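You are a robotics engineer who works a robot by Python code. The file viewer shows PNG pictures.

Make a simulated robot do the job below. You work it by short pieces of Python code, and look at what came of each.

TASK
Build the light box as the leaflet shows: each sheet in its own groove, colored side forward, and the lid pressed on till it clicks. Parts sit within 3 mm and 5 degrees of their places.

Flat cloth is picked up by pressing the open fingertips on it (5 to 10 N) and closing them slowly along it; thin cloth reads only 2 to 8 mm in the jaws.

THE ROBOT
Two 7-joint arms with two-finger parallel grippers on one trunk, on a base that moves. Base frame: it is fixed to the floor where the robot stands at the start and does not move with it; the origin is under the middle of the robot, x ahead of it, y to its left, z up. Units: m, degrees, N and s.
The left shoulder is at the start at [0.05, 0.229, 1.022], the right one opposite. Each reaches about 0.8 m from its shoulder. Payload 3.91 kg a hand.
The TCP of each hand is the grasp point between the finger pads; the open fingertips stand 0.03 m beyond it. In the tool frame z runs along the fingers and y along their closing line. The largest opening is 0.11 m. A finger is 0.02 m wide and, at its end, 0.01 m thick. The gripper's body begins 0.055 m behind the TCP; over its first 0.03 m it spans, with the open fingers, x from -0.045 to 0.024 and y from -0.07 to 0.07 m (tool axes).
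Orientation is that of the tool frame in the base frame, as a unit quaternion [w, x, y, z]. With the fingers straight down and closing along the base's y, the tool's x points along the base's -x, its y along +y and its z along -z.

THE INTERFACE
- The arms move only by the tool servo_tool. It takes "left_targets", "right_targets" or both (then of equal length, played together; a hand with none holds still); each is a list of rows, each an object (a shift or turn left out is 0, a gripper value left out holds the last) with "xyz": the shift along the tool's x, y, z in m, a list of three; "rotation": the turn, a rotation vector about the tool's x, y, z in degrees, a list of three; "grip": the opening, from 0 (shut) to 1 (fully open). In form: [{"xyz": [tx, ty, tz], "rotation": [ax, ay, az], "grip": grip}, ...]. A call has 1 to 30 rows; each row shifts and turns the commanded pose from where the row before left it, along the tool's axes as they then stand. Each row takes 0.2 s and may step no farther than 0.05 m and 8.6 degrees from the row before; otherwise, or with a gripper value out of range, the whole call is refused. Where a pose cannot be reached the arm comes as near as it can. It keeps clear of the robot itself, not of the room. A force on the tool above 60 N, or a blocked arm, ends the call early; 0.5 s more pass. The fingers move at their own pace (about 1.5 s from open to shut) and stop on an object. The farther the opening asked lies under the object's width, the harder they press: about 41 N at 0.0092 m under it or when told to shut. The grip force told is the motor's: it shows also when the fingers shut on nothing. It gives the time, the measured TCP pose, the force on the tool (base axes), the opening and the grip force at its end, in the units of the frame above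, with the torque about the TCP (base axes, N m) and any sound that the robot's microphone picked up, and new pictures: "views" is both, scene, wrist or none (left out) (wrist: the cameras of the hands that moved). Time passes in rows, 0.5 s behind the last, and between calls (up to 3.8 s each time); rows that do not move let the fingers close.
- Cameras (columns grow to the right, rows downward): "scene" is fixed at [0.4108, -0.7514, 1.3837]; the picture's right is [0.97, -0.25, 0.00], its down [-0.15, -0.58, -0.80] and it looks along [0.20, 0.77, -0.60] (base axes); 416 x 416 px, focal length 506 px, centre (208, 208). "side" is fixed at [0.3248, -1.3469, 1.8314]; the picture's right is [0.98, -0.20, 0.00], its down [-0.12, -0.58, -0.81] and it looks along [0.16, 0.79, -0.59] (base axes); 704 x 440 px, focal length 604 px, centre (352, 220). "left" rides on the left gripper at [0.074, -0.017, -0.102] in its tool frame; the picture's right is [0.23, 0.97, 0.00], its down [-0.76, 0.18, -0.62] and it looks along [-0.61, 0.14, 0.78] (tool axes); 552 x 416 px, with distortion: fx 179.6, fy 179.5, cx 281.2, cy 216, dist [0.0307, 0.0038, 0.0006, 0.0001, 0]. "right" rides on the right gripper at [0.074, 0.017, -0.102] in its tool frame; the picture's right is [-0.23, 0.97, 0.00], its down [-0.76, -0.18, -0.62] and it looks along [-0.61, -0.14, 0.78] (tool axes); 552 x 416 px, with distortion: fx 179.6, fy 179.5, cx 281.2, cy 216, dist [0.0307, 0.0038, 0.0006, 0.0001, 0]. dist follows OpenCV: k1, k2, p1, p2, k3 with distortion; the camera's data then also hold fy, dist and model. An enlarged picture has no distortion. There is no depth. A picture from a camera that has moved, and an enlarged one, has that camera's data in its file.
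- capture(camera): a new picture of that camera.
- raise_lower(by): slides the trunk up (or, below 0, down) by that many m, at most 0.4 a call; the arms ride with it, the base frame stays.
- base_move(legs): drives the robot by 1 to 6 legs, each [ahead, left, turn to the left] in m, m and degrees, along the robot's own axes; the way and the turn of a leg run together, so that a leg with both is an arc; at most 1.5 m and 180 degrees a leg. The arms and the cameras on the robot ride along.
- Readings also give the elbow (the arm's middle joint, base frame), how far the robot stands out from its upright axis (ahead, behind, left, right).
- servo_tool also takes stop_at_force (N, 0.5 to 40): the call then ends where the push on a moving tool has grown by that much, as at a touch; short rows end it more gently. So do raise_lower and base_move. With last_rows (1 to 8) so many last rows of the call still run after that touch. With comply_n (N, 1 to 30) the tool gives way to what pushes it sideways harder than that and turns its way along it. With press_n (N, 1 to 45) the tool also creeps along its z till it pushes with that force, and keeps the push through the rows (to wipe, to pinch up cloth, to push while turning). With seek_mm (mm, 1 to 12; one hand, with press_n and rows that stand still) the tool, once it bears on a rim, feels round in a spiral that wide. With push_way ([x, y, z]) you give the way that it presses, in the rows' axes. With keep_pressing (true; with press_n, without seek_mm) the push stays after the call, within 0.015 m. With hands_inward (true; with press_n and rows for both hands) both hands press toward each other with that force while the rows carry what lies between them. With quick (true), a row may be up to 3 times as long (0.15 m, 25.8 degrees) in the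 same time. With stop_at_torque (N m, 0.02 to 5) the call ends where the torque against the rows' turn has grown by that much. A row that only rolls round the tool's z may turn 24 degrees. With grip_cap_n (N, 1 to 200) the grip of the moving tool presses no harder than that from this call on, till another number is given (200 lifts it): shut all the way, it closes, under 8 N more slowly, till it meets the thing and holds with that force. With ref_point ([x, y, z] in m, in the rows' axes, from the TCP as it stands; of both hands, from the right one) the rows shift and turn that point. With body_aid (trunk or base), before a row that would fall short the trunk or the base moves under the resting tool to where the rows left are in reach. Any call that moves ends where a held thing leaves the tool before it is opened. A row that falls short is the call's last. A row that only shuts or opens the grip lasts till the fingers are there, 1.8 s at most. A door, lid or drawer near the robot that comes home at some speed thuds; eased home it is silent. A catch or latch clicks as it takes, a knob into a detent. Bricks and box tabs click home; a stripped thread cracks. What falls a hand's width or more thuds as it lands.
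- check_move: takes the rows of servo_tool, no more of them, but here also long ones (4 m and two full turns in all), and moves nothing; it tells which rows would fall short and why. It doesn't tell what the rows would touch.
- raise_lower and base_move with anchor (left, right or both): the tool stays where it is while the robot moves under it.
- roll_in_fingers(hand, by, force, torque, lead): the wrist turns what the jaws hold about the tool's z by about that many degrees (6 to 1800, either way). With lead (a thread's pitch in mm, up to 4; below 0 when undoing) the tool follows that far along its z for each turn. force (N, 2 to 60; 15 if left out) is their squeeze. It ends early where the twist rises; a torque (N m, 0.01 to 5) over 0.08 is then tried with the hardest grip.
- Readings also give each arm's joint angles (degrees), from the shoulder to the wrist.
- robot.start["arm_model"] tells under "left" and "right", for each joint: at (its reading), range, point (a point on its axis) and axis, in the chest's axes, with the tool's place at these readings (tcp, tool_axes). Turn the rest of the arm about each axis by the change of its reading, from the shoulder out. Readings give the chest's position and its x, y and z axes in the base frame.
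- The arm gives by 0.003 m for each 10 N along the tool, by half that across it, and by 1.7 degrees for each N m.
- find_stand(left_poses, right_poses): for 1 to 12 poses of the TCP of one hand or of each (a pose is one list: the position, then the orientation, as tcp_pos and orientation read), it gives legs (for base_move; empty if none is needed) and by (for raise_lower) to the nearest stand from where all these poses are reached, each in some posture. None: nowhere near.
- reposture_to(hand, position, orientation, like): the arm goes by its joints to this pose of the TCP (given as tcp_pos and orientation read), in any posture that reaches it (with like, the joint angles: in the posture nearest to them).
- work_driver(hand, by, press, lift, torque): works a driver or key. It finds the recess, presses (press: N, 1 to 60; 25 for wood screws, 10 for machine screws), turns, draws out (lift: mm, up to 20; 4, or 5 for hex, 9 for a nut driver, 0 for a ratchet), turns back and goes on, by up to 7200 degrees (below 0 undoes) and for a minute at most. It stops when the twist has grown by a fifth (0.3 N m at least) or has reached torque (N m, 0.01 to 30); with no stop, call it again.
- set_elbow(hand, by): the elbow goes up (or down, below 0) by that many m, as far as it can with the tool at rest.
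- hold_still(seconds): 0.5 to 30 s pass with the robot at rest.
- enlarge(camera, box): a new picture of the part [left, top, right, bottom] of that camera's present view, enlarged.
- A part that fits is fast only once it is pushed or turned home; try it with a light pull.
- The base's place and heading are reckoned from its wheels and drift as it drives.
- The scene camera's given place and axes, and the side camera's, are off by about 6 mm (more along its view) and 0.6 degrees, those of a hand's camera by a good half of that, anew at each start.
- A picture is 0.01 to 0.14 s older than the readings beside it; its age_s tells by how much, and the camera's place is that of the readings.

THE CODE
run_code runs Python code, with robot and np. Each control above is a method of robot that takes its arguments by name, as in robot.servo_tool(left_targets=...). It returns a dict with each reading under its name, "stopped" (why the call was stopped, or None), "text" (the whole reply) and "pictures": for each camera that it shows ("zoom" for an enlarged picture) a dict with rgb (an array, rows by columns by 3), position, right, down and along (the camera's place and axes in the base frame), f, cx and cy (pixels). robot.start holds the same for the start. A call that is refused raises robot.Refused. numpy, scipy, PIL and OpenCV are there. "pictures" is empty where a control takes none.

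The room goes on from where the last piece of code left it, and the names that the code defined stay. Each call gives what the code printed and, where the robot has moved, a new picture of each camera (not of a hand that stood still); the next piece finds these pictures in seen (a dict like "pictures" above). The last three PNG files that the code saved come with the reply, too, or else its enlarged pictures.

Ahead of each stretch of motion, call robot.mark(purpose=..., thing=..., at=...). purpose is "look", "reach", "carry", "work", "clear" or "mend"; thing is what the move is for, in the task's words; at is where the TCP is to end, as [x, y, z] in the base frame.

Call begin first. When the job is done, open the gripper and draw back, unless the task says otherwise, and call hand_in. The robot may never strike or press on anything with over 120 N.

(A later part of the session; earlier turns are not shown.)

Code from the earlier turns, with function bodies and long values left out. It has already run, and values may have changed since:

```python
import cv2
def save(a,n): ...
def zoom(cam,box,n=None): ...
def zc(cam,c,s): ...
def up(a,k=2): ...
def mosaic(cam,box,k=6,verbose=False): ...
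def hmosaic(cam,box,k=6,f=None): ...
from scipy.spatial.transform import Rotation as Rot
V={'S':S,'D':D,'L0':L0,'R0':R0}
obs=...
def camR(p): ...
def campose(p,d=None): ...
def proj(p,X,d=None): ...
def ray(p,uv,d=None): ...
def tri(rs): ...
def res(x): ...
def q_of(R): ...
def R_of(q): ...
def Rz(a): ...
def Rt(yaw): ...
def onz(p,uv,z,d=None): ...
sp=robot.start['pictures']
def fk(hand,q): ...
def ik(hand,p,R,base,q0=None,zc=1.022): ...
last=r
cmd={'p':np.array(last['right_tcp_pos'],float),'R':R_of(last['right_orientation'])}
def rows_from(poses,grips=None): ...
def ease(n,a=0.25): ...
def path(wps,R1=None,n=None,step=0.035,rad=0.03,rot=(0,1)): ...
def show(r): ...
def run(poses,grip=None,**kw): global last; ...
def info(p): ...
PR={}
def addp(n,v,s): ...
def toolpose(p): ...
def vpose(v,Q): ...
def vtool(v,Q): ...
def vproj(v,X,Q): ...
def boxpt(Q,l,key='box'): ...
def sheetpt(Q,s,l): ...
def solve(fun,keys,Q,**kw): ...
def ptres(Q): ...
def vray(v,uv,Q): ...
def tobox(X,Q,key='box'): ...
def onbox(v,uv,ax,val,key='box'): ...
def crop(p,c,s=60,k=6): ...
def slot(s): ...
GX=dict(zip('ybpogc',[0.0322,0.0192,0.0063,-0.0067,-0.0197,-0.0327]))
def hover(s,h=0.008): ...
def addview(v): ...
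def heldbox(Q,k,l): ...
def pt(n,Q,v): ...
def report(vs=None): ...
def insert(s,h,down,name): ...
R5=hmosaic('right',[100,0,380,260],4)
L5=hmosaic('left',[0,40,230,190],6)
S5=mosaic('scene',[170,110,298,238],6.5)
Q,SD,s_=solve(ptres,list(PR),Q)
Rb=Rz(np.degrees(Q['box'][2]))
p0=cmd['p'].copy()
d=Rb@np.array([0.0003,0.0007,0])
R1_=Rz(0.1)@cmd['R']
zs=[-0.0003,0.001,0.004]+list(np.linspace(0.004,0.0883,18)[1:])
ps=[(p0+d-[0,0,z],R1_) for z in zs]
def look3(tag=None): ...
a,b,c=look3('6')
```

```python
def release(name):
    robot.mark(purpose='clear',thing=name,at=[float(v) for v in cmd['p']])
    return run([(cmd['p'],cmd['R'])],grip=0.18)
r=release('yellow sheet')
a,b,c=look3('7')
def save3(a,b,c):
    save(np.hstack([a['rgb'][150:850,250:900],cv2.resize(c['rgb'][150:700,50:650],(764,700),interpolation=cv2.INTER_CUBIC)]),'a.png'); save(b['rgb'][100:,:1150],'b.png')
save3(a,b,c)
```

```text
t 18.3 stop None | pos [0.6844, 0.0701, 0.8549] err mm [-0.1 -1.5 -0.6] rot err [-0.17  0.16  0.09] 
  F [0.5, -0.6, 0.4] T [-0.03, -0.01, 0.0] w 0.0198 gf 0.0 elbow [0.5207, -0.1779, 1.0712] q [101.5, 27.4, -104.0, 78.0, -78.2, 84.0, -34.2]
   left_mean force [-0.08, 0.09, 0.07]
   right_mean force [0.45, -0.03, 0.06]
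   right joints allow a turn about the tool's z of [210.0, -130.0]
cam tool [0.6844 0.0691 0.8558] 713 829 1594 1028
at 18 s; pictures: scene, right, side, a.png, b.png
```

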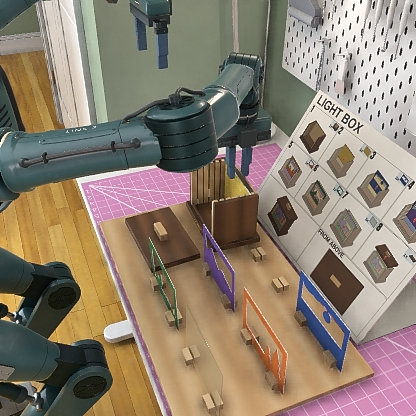

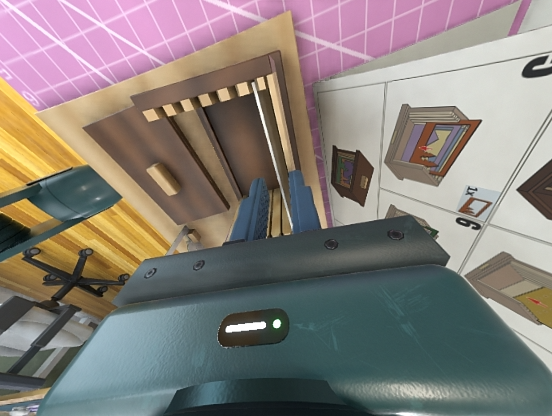

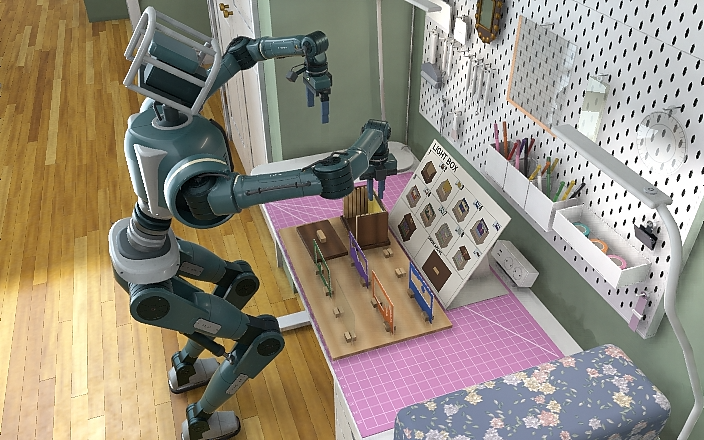

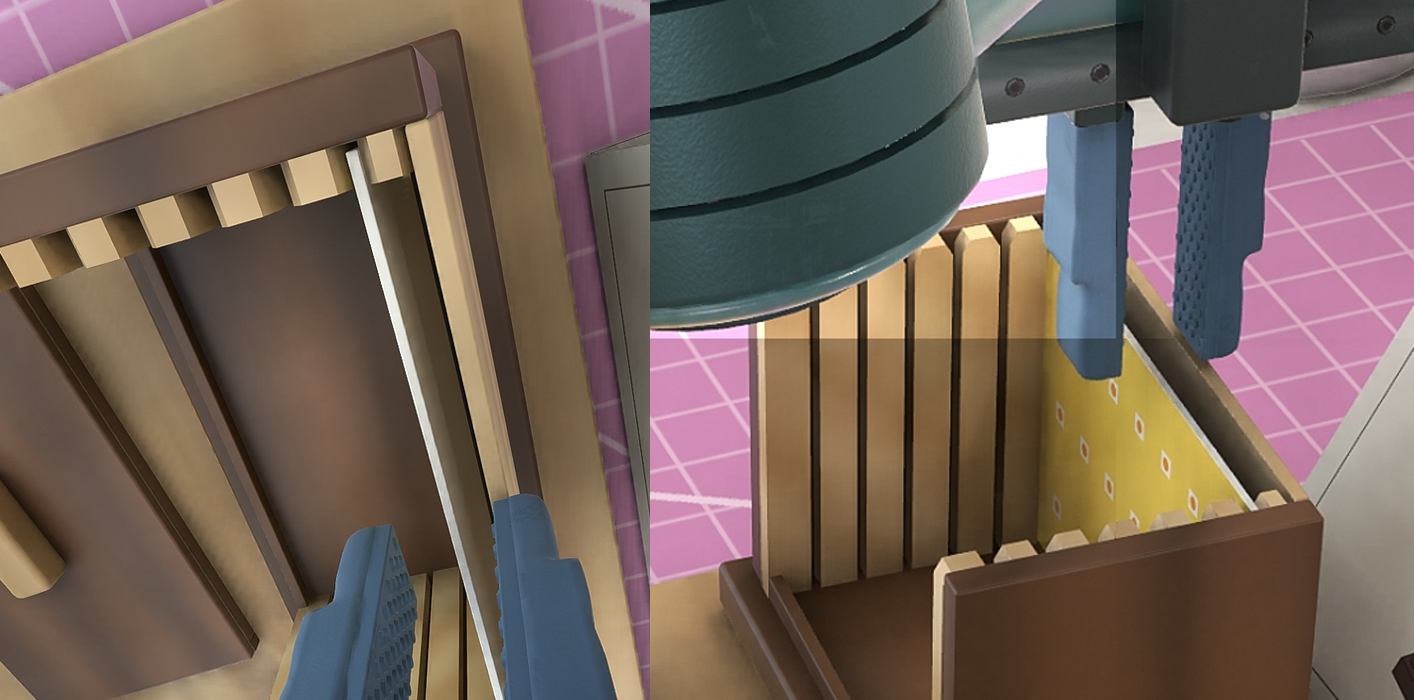

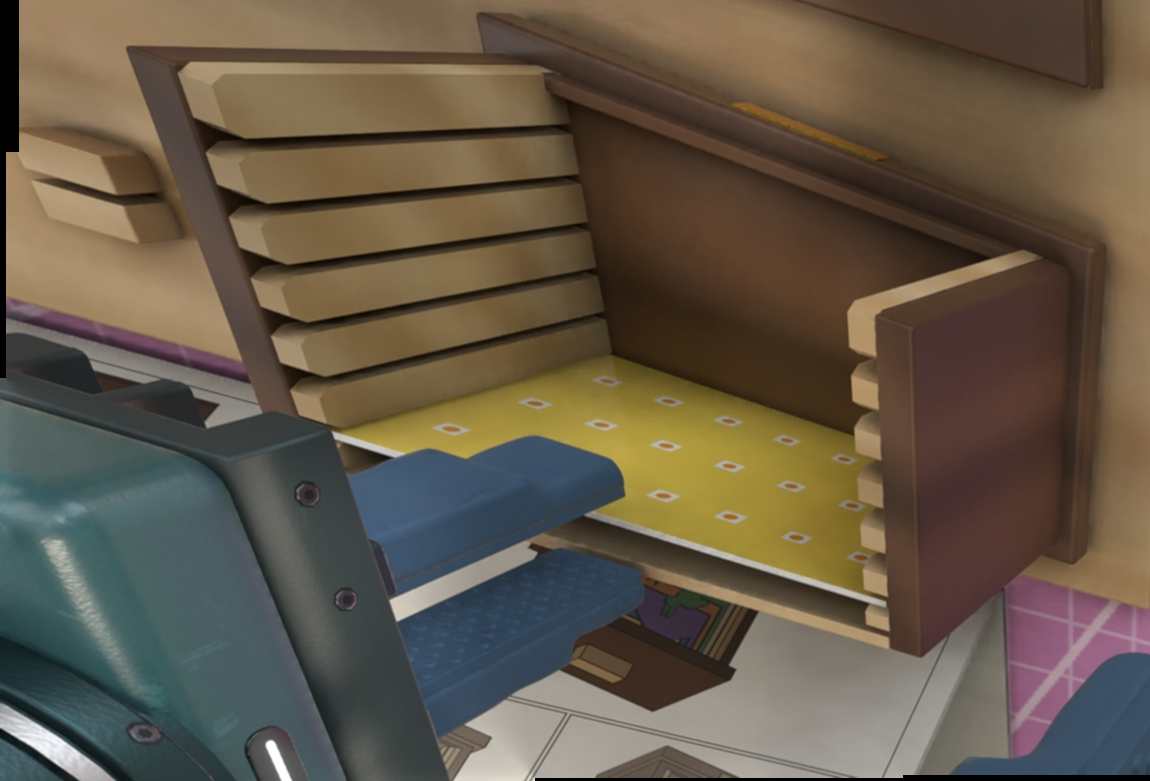

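```python
cmd['p']=np.array([0.6849,0.0698,0.8552]); OFF=np.zeros(3)
NM=dict(y='yellow sheet',b='blue sheet',p='purple sheet',o='orange sheet',g='green sheet',c='clear sheet')
def grasp(s):
    tgt=slot(s); p0=cmd['p'].copy(); zt=0.89
    ps=path([[p0[0],p0[1],zt],[tgt[0],tgt[1],zt],tgt],Rt(8.03-90),step=0.035,rad=0.035,rot=(0.1,0.8))
    ck=robot.check_move(right_targets=rows_from(ps))['text']; print(len(ps),ck)
    assert ck.startswith('every row')
    robot.mark(purpose='reach',thing=NM[s],at=[float(v) for v in tgt])
    r=run(ps+[ps[-1],ps[-1]],grip=[None]*(len(ps)+1)+[0.0])
    a=hmosaic('right',[100,0,380,260],4); V['Rg'+s]=a; print('cam tool',toolpose(a)[0])
    u=proj(sp['scene'],tgt-[0,0,0.05],Q['camS']); u=np.clip(np.round(u)-64,0,288)
    c=mosaic('scene',[u[0],u[1],u[0]+128,u[1]+128],6.5); V['Sg'+s]=c
    save(a['rgb'],'a.png'); save(c['rgb'],'b.png'); save(crop(a,(615,300),60,8),'c.png')
    return r
r=grasp('b')
```

```text
16 every row is in reach
t 22.4 stop None | pos [0.7272, -0.2685, 0.8255] err mm [-0.5 -0.1 -0.5] rot err [-0.26  0.23  0.08] 
  F [0.4, -0.3, 0.2] T [0.03, 0.03, 0.02] w 0.0011 gf 41.0 elbow [0.4378, -0.3398, 1.0441] q [100.1, 61.5, -107.2, 68.2, -82.7, 84.4, -80.4]
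   left_mean force [-0.18, -0.31, -0.01]
   right_mean force [-0.13, -0.25, -0.2]
   right joints allow a turn about the tool's z of [250.0, -90.0]
cam tool [ 0.7284 -0.2683  0.8267]
at 22 s; pictures: scene, right, side, a.png, b.png, c.png
```

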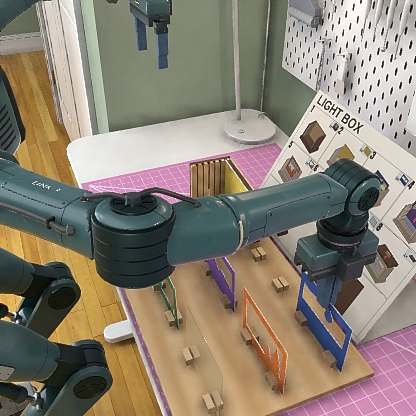

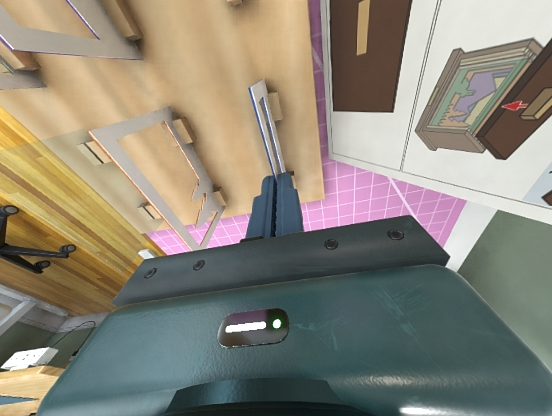

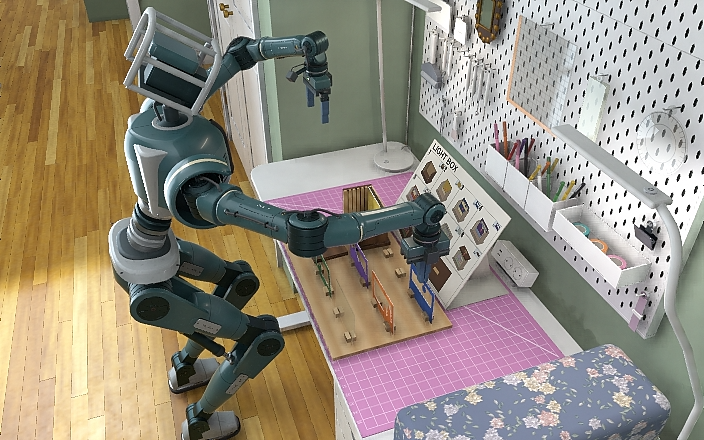

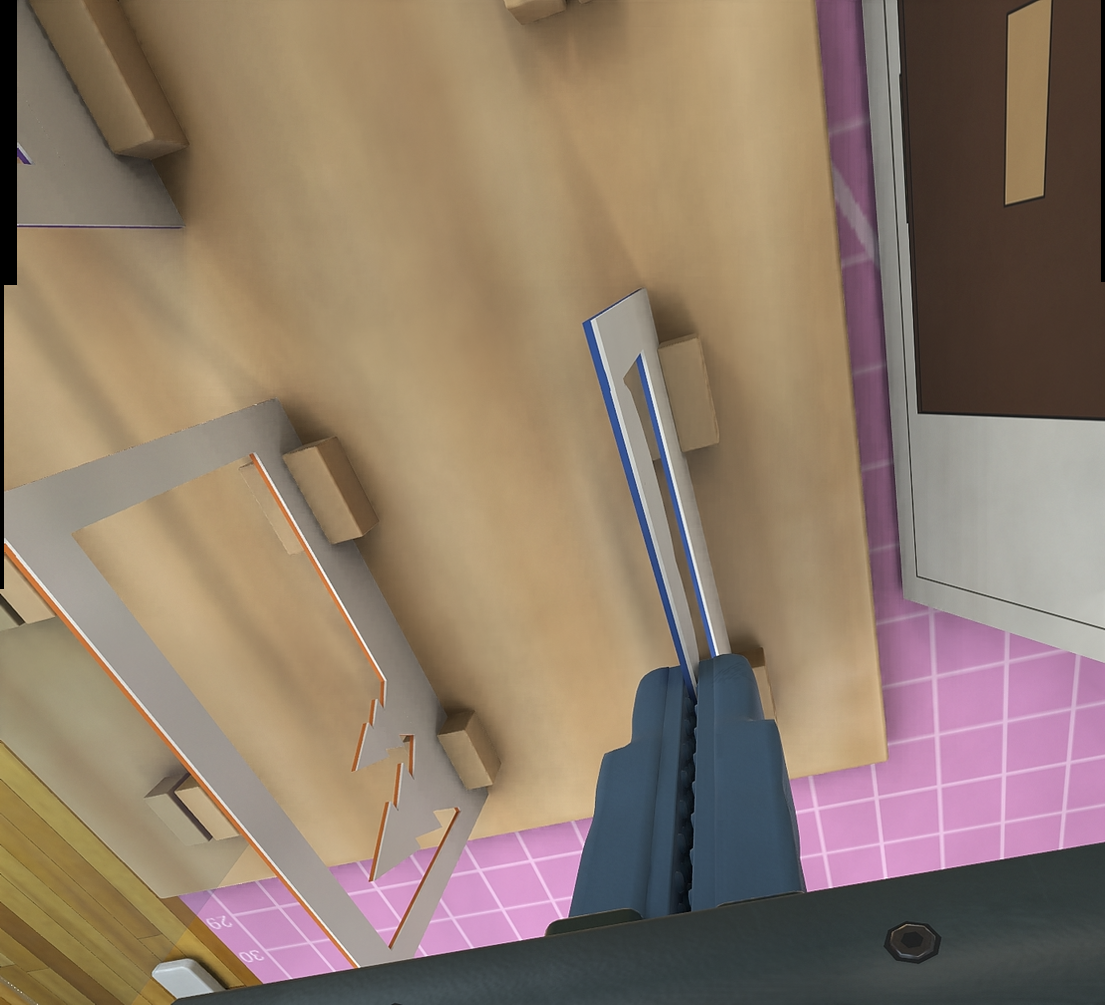

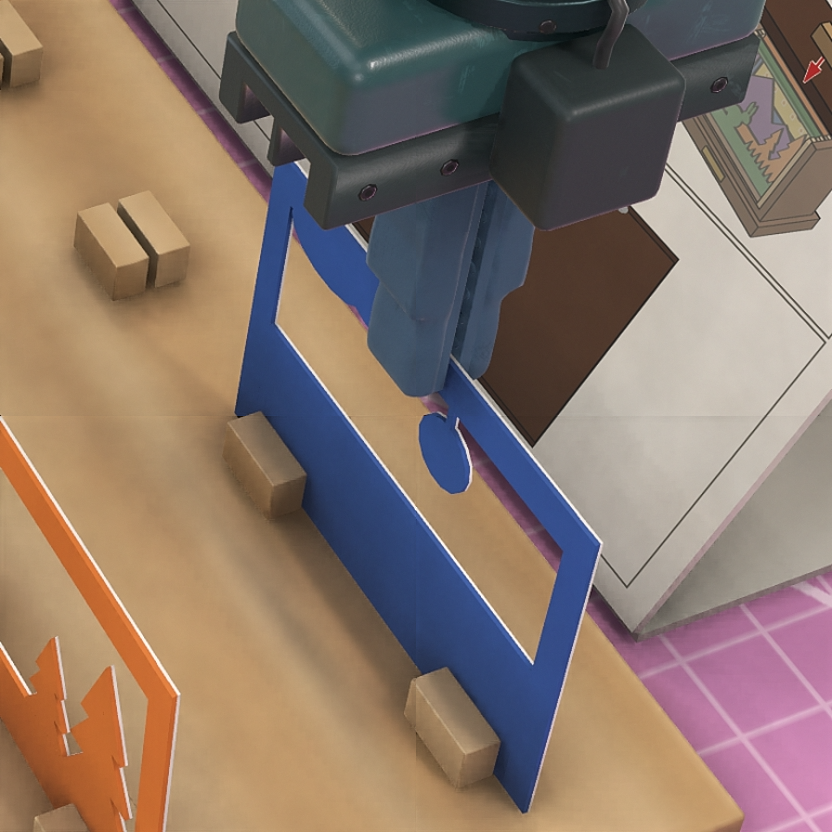

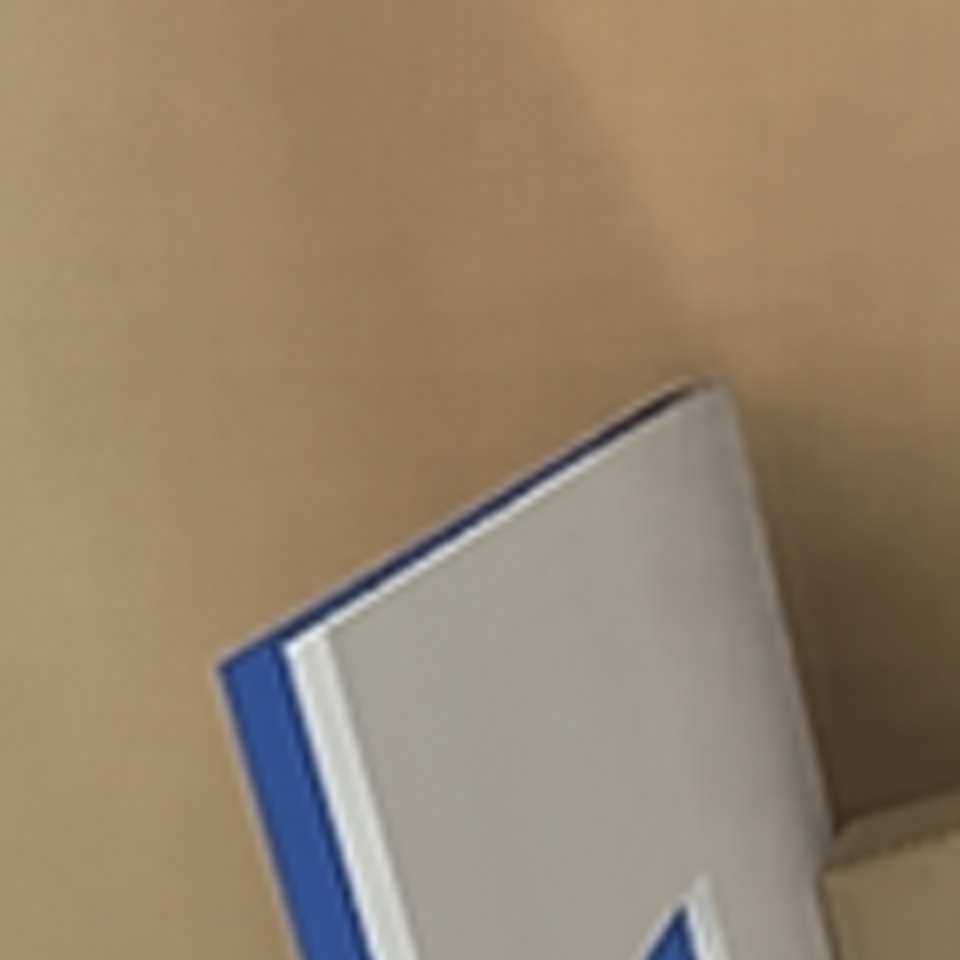

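```python
def inhand(uv,z):
    t,R=vtool('R4',Q); c,d=vray('R4',uv,Q); c=(c-t)@R; d=d@R; return (c+d*(z-c[2])/d[2])*1000
print('yellow',inhand((580,311),0.0215),inhand((642,281),0.121))
print('blue',inhand((582,323),0.0215),inhand((646,287),0.121))
def carry(s,dy):
    tgt=boxpt(Q,[GX[s],dy,0.005+0.121]); print(tgt)
    p0=cmd['p'].copy(); zt=tgt[2]+0.017
    ps=path([[p0[0],p0[1],zt],[tgt[0],tgt[1],zt],tgt],Rt(np.degrees(Q['box'][2])-90),step=0.033,rad=0.025,rot=(0.25,0.85))
    ck=robot.check_move(right_targets=rows_from(ps))['text']; print(len(ps),ck)
    assert ck.startswith('every row')
    robot.mark(purpose='carry',thing=NM[s],at=[float(v) for v in tgt])
    r=run(ps)
    a,b,c=look3('h'+s); save(a['rgb'],'a.png'); save(b['rgb'],'b.png'); save(c['rgb'],'c.png')
    return r
# sheet bottom centre relative to tool, from the yellow sheet's fit
y4=Q['h4'][1]-tobox(vtool('R4',Q)[0],Q)[1]; y5=Q['h5'][1]-tobox(vtool('R5',Q)[0],Q)[1]; print(y4,y5)
def dyof(uv): return -((y4+y5)/2+(inhand(uv,0.121)[0]-inhand((642,281),0.121)[0])/1000)
print(dyof((646,287)))
r=carry('b',dyof((646,287)))
```

```text
yellow [70.7852 -0.8715 21.5   ] [ 71.415    0.9763 121.    ]
blue [69.3719 -1.076  21.5   ] [ 70.0248   1.6083 121.    ]
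0.0018720478536879558 0.0018650974673675533
-0.0004783818251672409
[0.6727 0.0709 0.9483]
19 every row is in reach
t 26.6 stop None | pos [0.6719, 0.0714, 0.9474] err mm [-0.8  0.5 -0.9] rot err [ 0.16  0.01 -0.27] 
  F [-0.9, -0.5, 0.6] T [0.0, 0.0, -0.01] w 0.0008 gf 41.5 elbow [0.511, -0.1839, 1.1177] q [109.8, 27.4, -99.9, 77.7, -72.7, 93.1, -33.6]
   right joints allow a turn about the tool's z of [220.0, -140.0]
cam tool [0.6719 0.0712 0.9473] 713 829 1594 1028
at 27 s; pictures: scene, right, side, a.png, b.png, c.png
```

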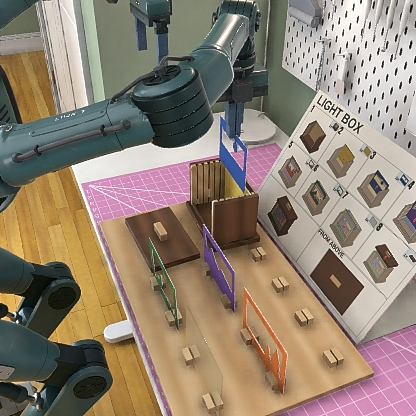

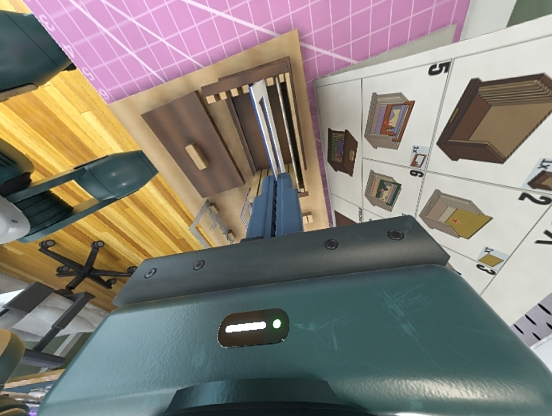

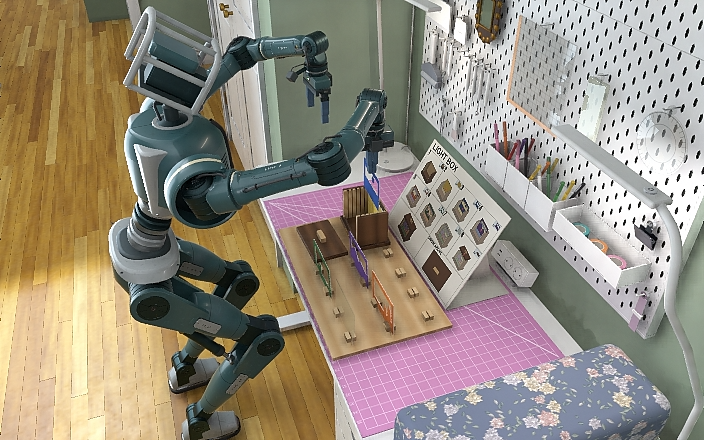

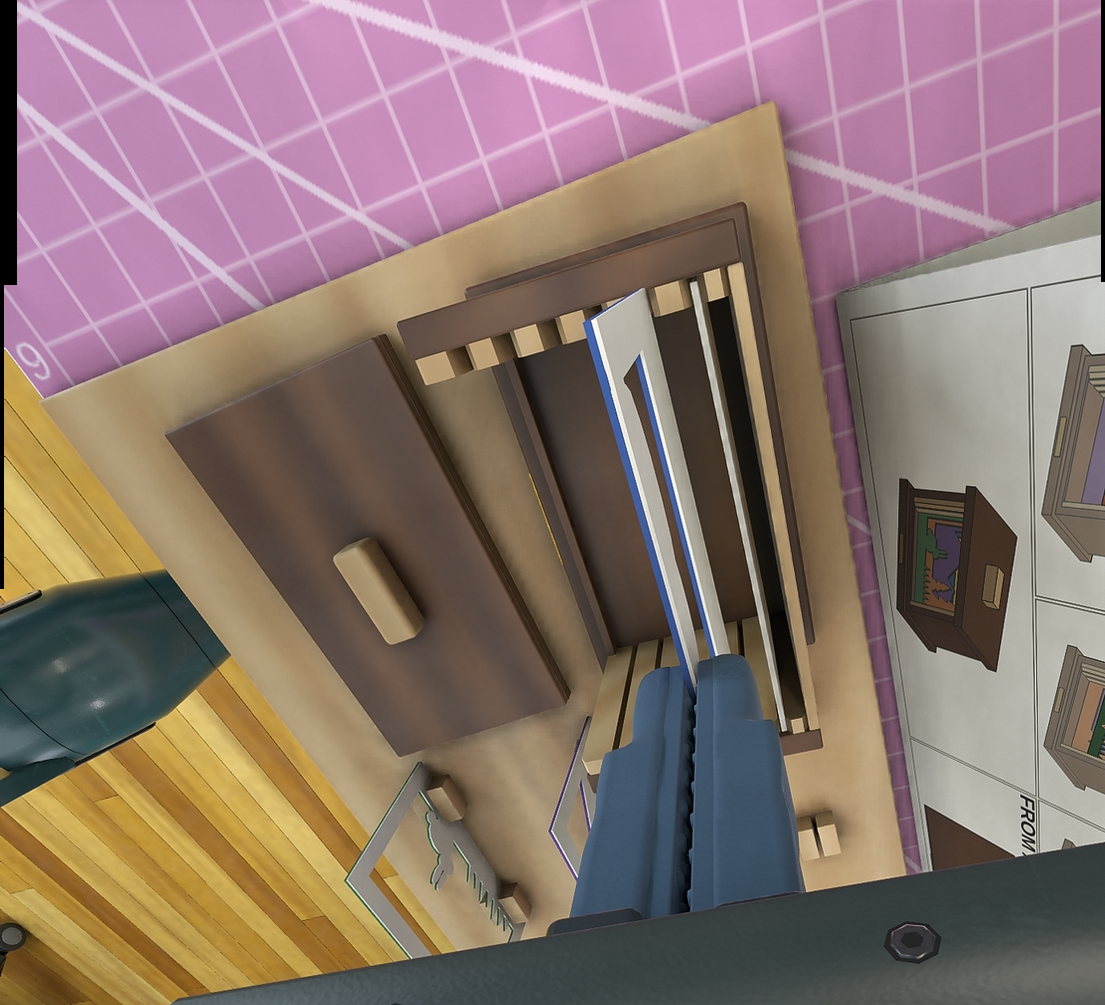

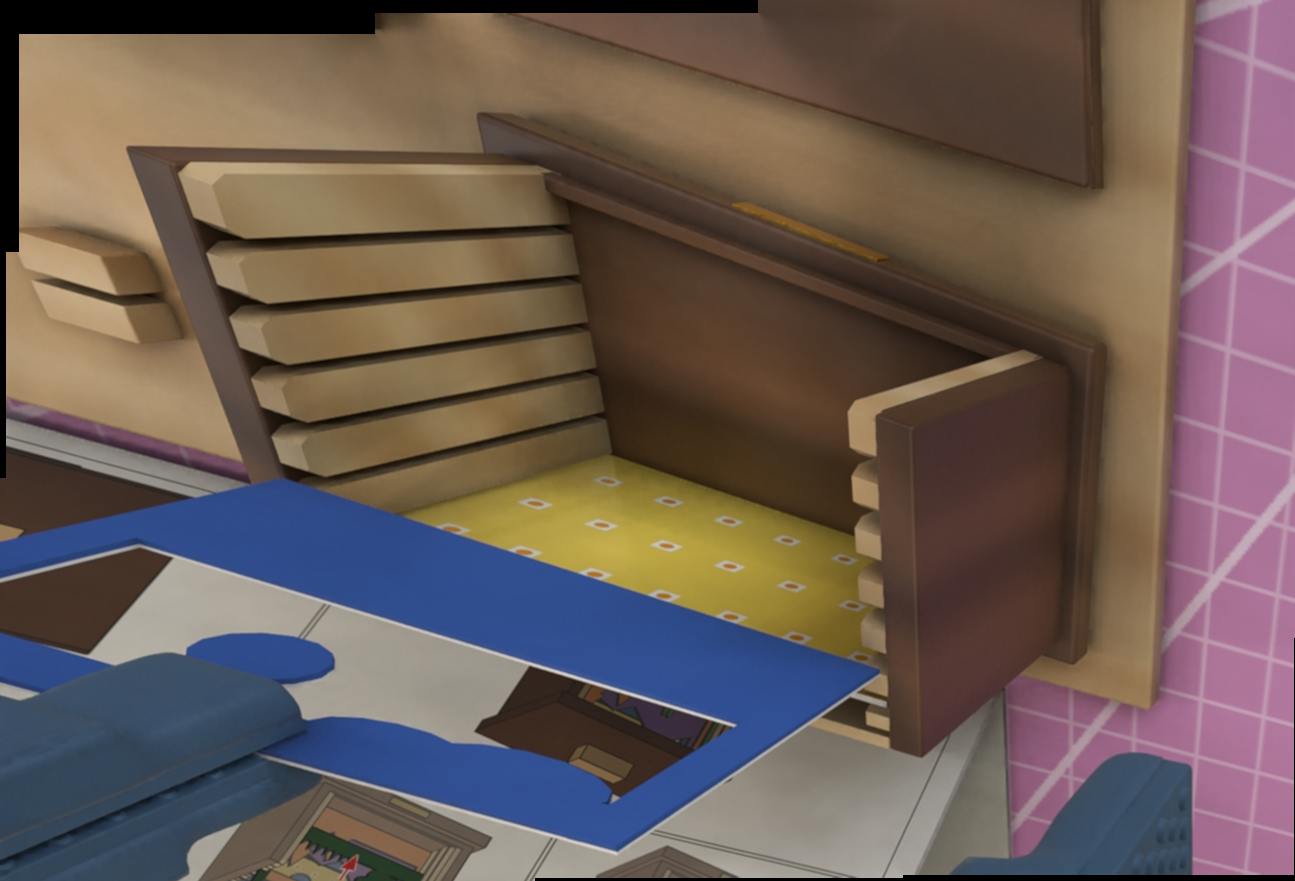

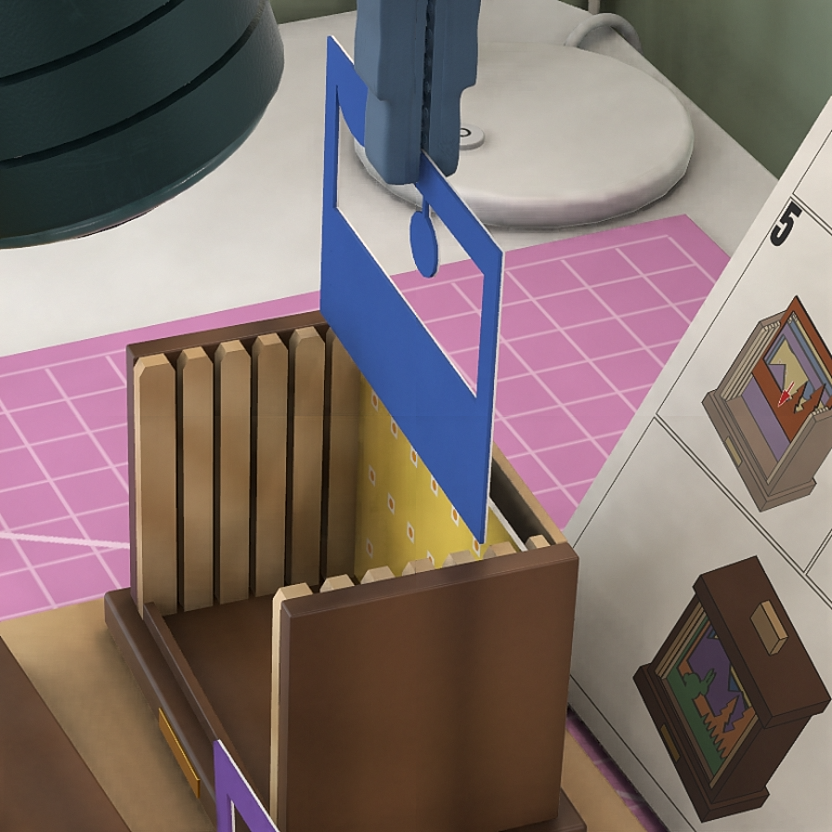

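```python
LST=dict(XFR=(126,147),XFL=(912,427),XBL=(920,757),LBL=(1087,186))
def fit_held(tag,s,oR,oL,oS,lst=LST):
    addview('R'+tag); addview('L'+tag); addp('h'+tag,[GX[s],0,.005,0,0,0],[.01]*3+[.02]*3)
    o={'R'+tag:oR,'L'+tag:{**lst,**oL},'S'+tag:oS}
    f=lambda q: np.concatenate([((vproj(v,[pt(n,q,v) for n in oo],q)-np.array(list(oo.values())))/1.5).ravel() for v,oo in o.items() if oo])
    q,sd,ss=solve(f,['nR'+tag,'nL'+tag,'h'+tag],Q); Q.update(q)
    h=Q['h'+tag]; t=vtool('R'+tag,Q)[0]
    print('dx %.2f dy %.2f z %.2f'%((h[0]-GX[s])*1000,h[1]*1000,h[2]*1000),'rot',np.degrees(h[3:]).round(2),'maxres',np.abs(f(Q)).max()*1.5,'tool-cmd',((t-cmd['p'])*1000).round(1),'tips over rim',(t[2]-0.0305-Q['box'][3])*1000)
    return h
h=fit_held('hb','b',dict(XFL=(397,322),XBL=(734,218),XfL=(413,361),XbL=(741,263),XBR=(822,745),LFL=(165,434),LBL=(374,337),LBR=(565,701),LFR=(398,757),hTL=(583,323),hTLb=(596,318),hBLb=(645,287)),
 dict(hBR=(285,478),hBL=(879,669),hTL=(615,846)),dict(hTL=(328,37),hTR=(499,252),hBL=(320,312),hBR=(482,544)))
```

```text
dx 0.30 dy 1.73 z 4.39 rot [ 0.6  -0.04 -0.11] maxres 2.795281226384077 tool-cmd [ 0.2  0.7 -0.1] tips over rim 95.36305724540838
at 27 s; pictures: none, as the robot has not moved
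```

```python
def insert(s,dx,dy,down,dyaw=0.0):
    Rb=Rz(np.degrees(Q['box'][2]))
    d=Rb@np.array([dx,dy,0]); R1_=Rz(dyaw)@cmd['R']; p0=cmd['p'].copy()
    zs=[0.001,0.003,0.006]+list(np.linspace(0.006,down,19)[1:])
    ps=[(p0+d-[0,0,z],R1_) for z in zs]
    robot.mark(purpose='carry',thing=NM[s],at=[float(v) for v in ps[-1][0]])
    r=run(ps,stop_at_force=4)
    a,b,c=look3('i'+s); save3(a,b,c)
    return r
r=insert('b',0,-0.0009,0.0935)
```

```text
t 31.3 stop None | pos [0.6724, 0.0704, 0.8527] err mm [-0.4  0.4 -2.1] rot err [ 0.16  0.01 -0.11] 
  F [0.1, -0.6, 0.6] T [0.03, -0.01, -0.01] w 0.0008 gf 41.3 elbow [0.5185, -0.1864, 1.077] q [101.9, 28.6, -104.5, 81.8, -78.2, 82.9, -31.9]
   right joints allow a turn about the tool's z of [220.0, -140.0]
cam tool [0.6727 0.0698 0.8528] 713 829 1594 1028
at 31 s; pictures: scene, right, side, a.png, b.png
```

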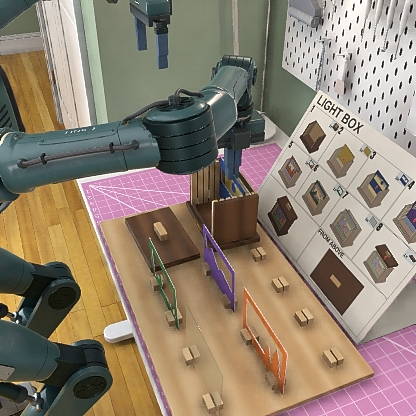

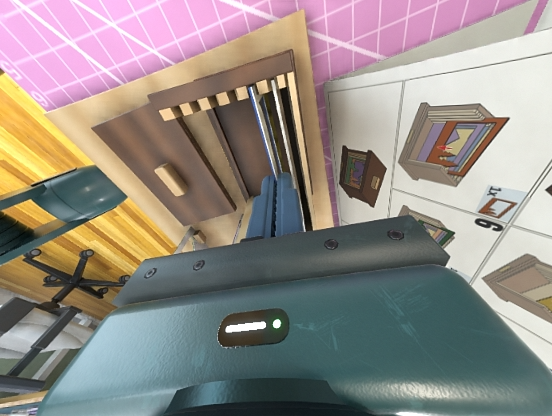

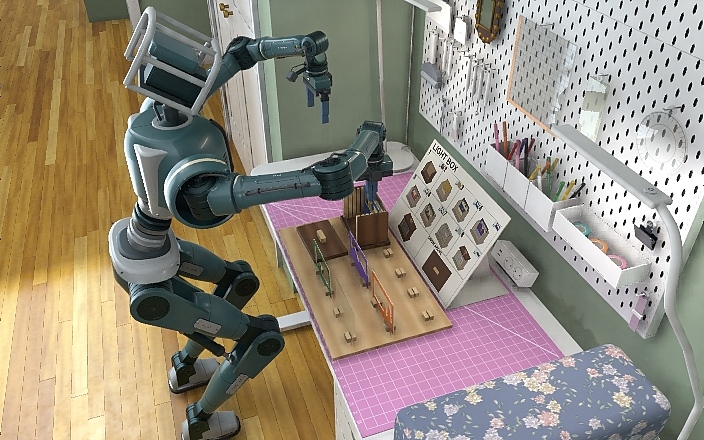

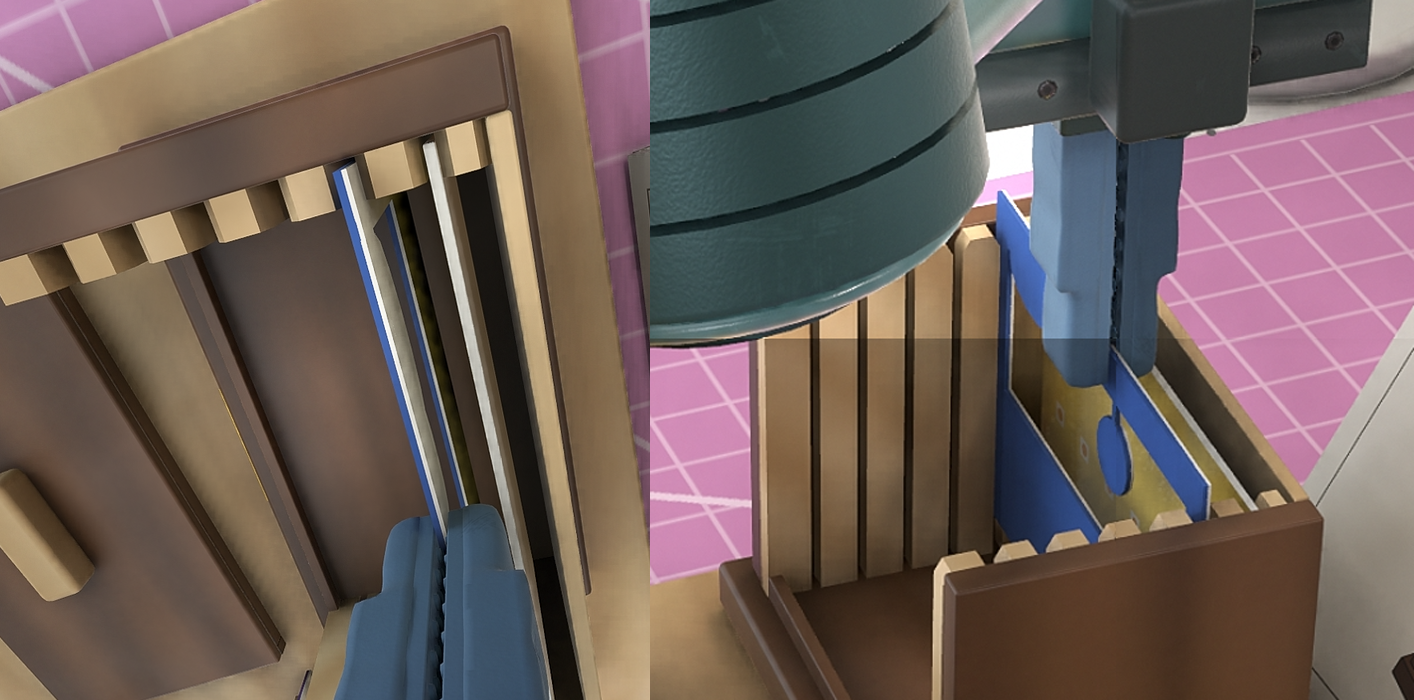

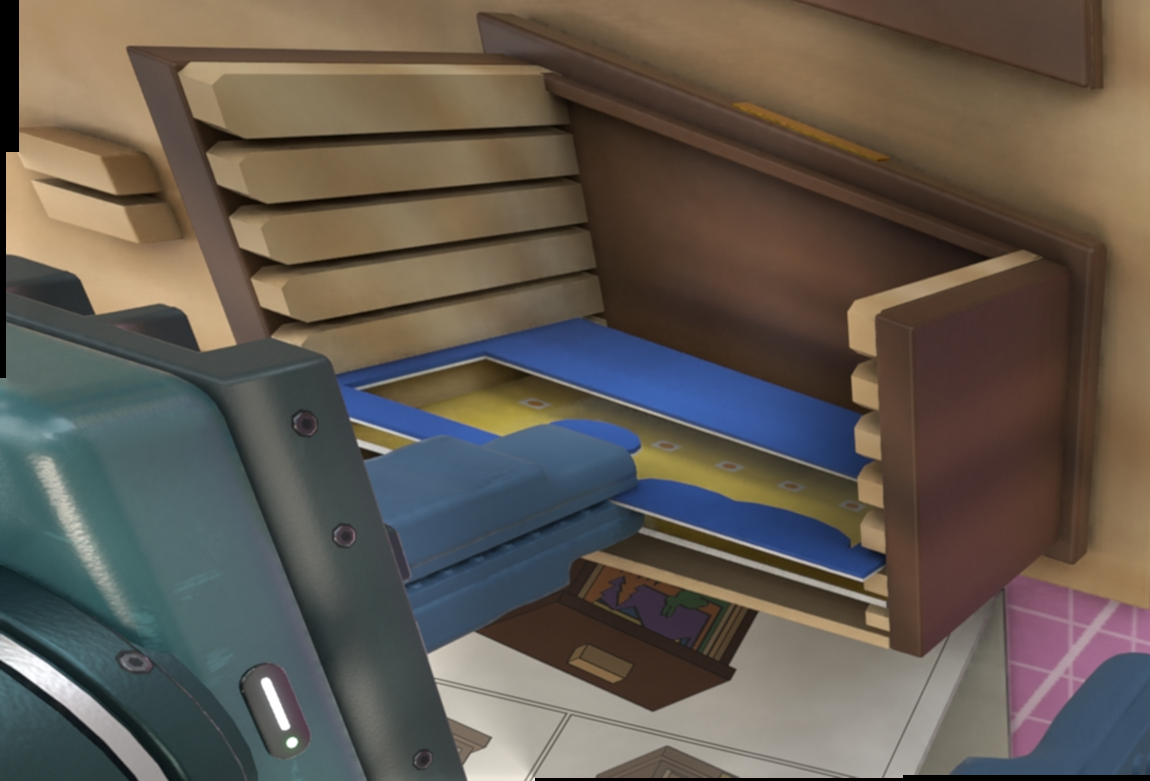

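```python
def sync(w=0.7):
    a=zoom('right',[200,100,300,175]); t,R=toolpose(a)
    m=(t+np.array(last['right_tcp_pos']))/2+[0.0004,0,0.0004]
    cmd['p']=cmd['p']+w*(m-cmd['p'])
    e=(Rot.from_matrix(R@cmd['R'].T).as_rotvec()+Rot.from_matrix(R_of(last['right_orientation'])@cmd['R'].T).as_rotvec())/2
    print('sync',m,np.degrees(e).round(2))
    cmd['R']=Rot.from_rotvec(e*0.5).as_matrix()@cmd['R']
def release(name,upby=0.0):
    p=cmd['p']+[0,0,upby]
    robot.mark(purpose='clear',thing=name,at=[float(v) for v in p])
    return run([(p,cmd['R'])],grip=0.18)
r=release('blue sheet',0.001)
a,b,c=look3('rb'); save3(a,b,c)
```

```text
t 32.0 stop None | pos [0.6717, 0.0712, 0.854] err mm [-1.1  1.2 -1.8] rot err [ 0.16  0.01 -0.11] 
  F [-0.2, 0.6, -0.4] T [-0.01, 0.02, 0.01] w 0.0202 gf 0.1 elbow [0.52, -0.1868, 1.075] q [102.0, 28.6, -104.4, 81.8, -78.2, 83.0, -31.8]
   right joints allow a turn about the tool's z of [220.0, -140.0]
cam tool [0.6725 0.0702 0.8544] 713 829 1594 1028
at 32 s; pictures: scene, right, side, a.png, b.png
```

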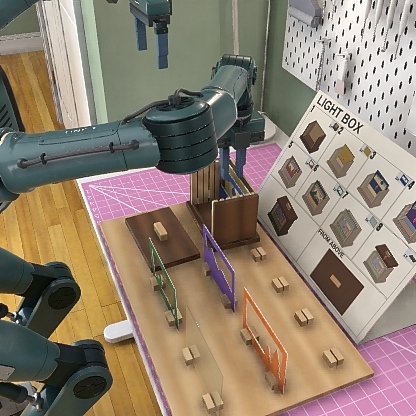

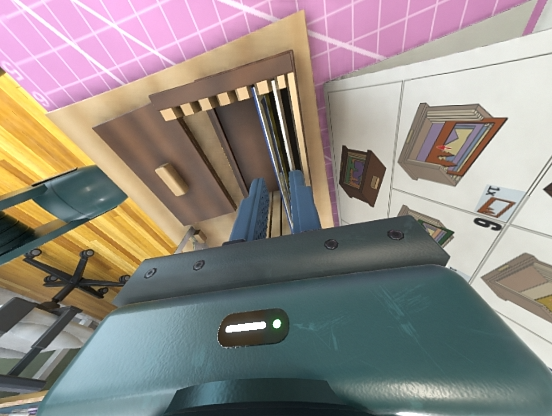

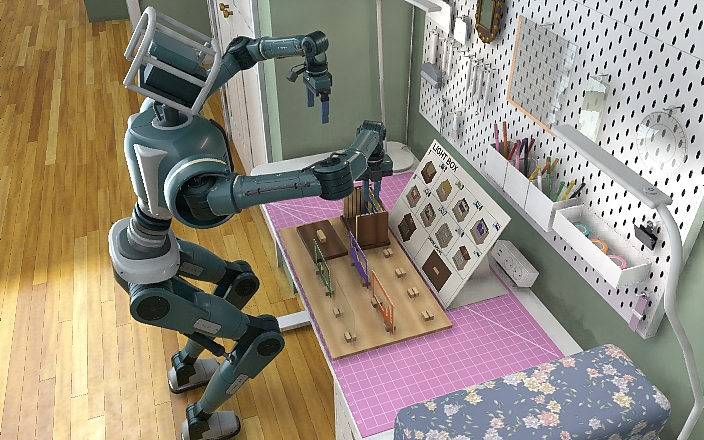

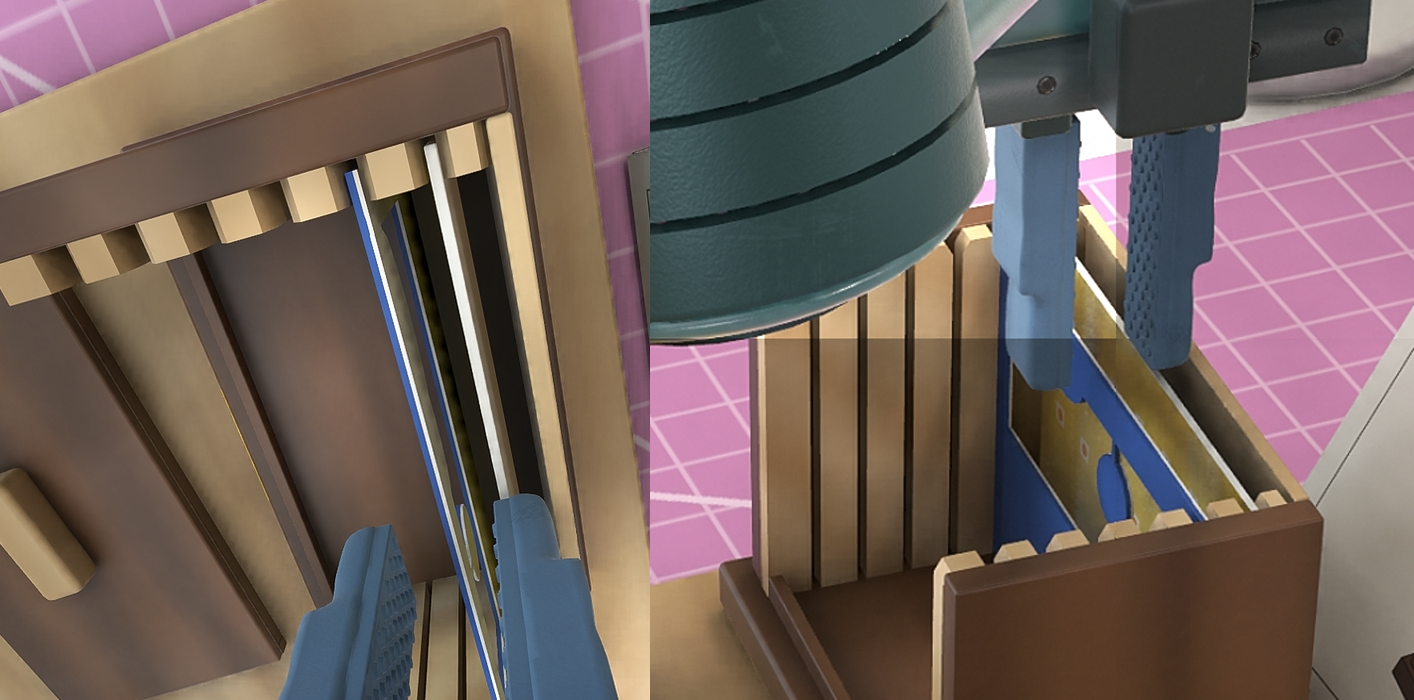

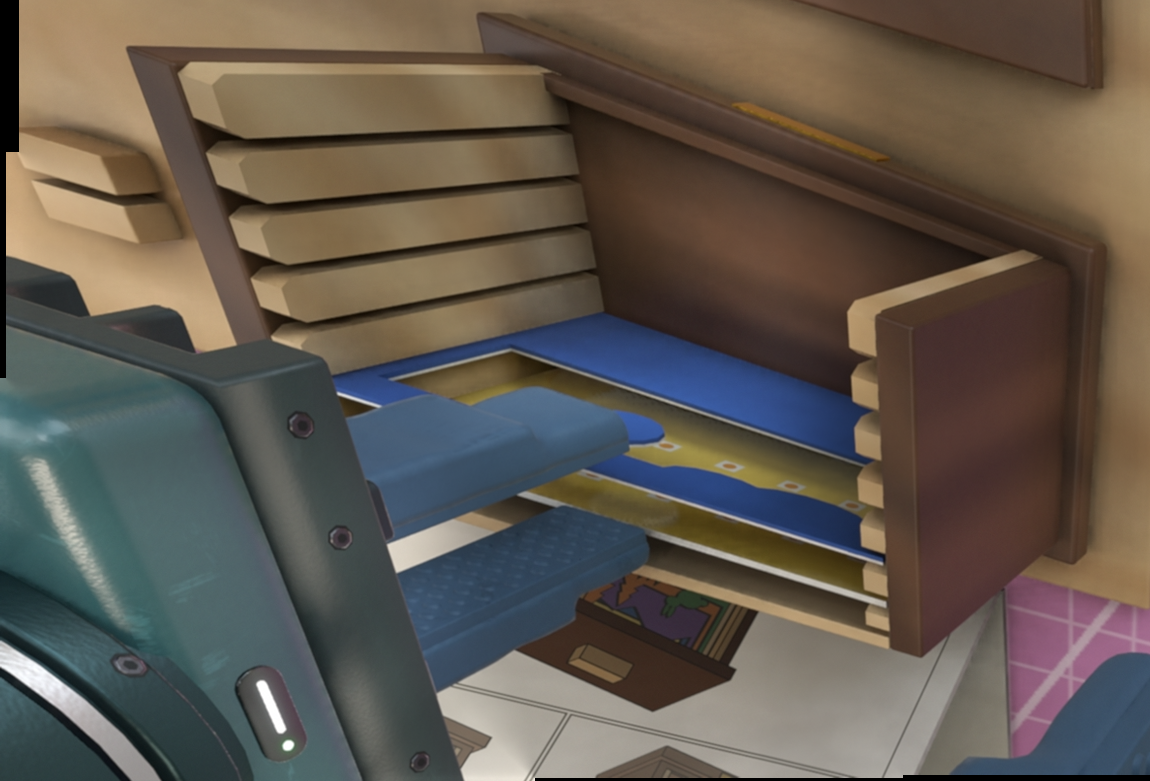

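```python
sync()
def grasp(s):
    tgt=slot(s); p0=cmd['p'].copy(); zt=0.89
    ps=path([[p0[0],p0[1],zt],[tgt[0],tgt[1],zt],tgt],Rt(8.03-90),step=0.035,rad=0.035,rot=(0.1,0.8))
    ck=robot.check_move(right_targets=rows_from(ps))['text']; print(len(ps),ck)
    assert ck.startswith('every row')
    robot.mark(purpose='reach',thing=NM[s],at=[float(v) for v in tgt])
    r=run(ps+[ps[-1],ps[-1]],grip=[None]*(len(ps)+1)+[0.0])
    a=hmosaic('right',[100,0,380,260],4); V['Rg'+s]=a; print('cam tool',toolpose(a)[0])
    save(a['rgb'],'a.png'); save(crop(a,(615,300),50,6),'c.png')
    return r
r=grasp('p')
```

```text
sync [0.6725 0.0707 0.8546] [ 0.11  0.   -0.01]
10 every row is in reach
t 35.0 stop None | pos [0.5997, -0.1089, 0.8258] err mm [ 0.7  0.9 -0.2] rot err [-0.17  0.15  0.08] 
  F [-0.1, 0.6, 1.3] T [0.03, 0.03, 0.02] w 0.001 gf 41.6 elbow [0.4189, -0.3517, 1.056] q [106.0, 64.3, -110.4, 111.6, -85.9, 82.0, -40.2]
   left_mean force [-0.23, -0.21, -0.22]
   right_mean force [0.21, 0.06, 0.18]
   right joints allow a turn about the tool's z of [210.0, -130.0]
cam tool [ 0.6    -0.1095  0.8259]
at 35 s; pictures: scene, right, side, a.png, c.png
```

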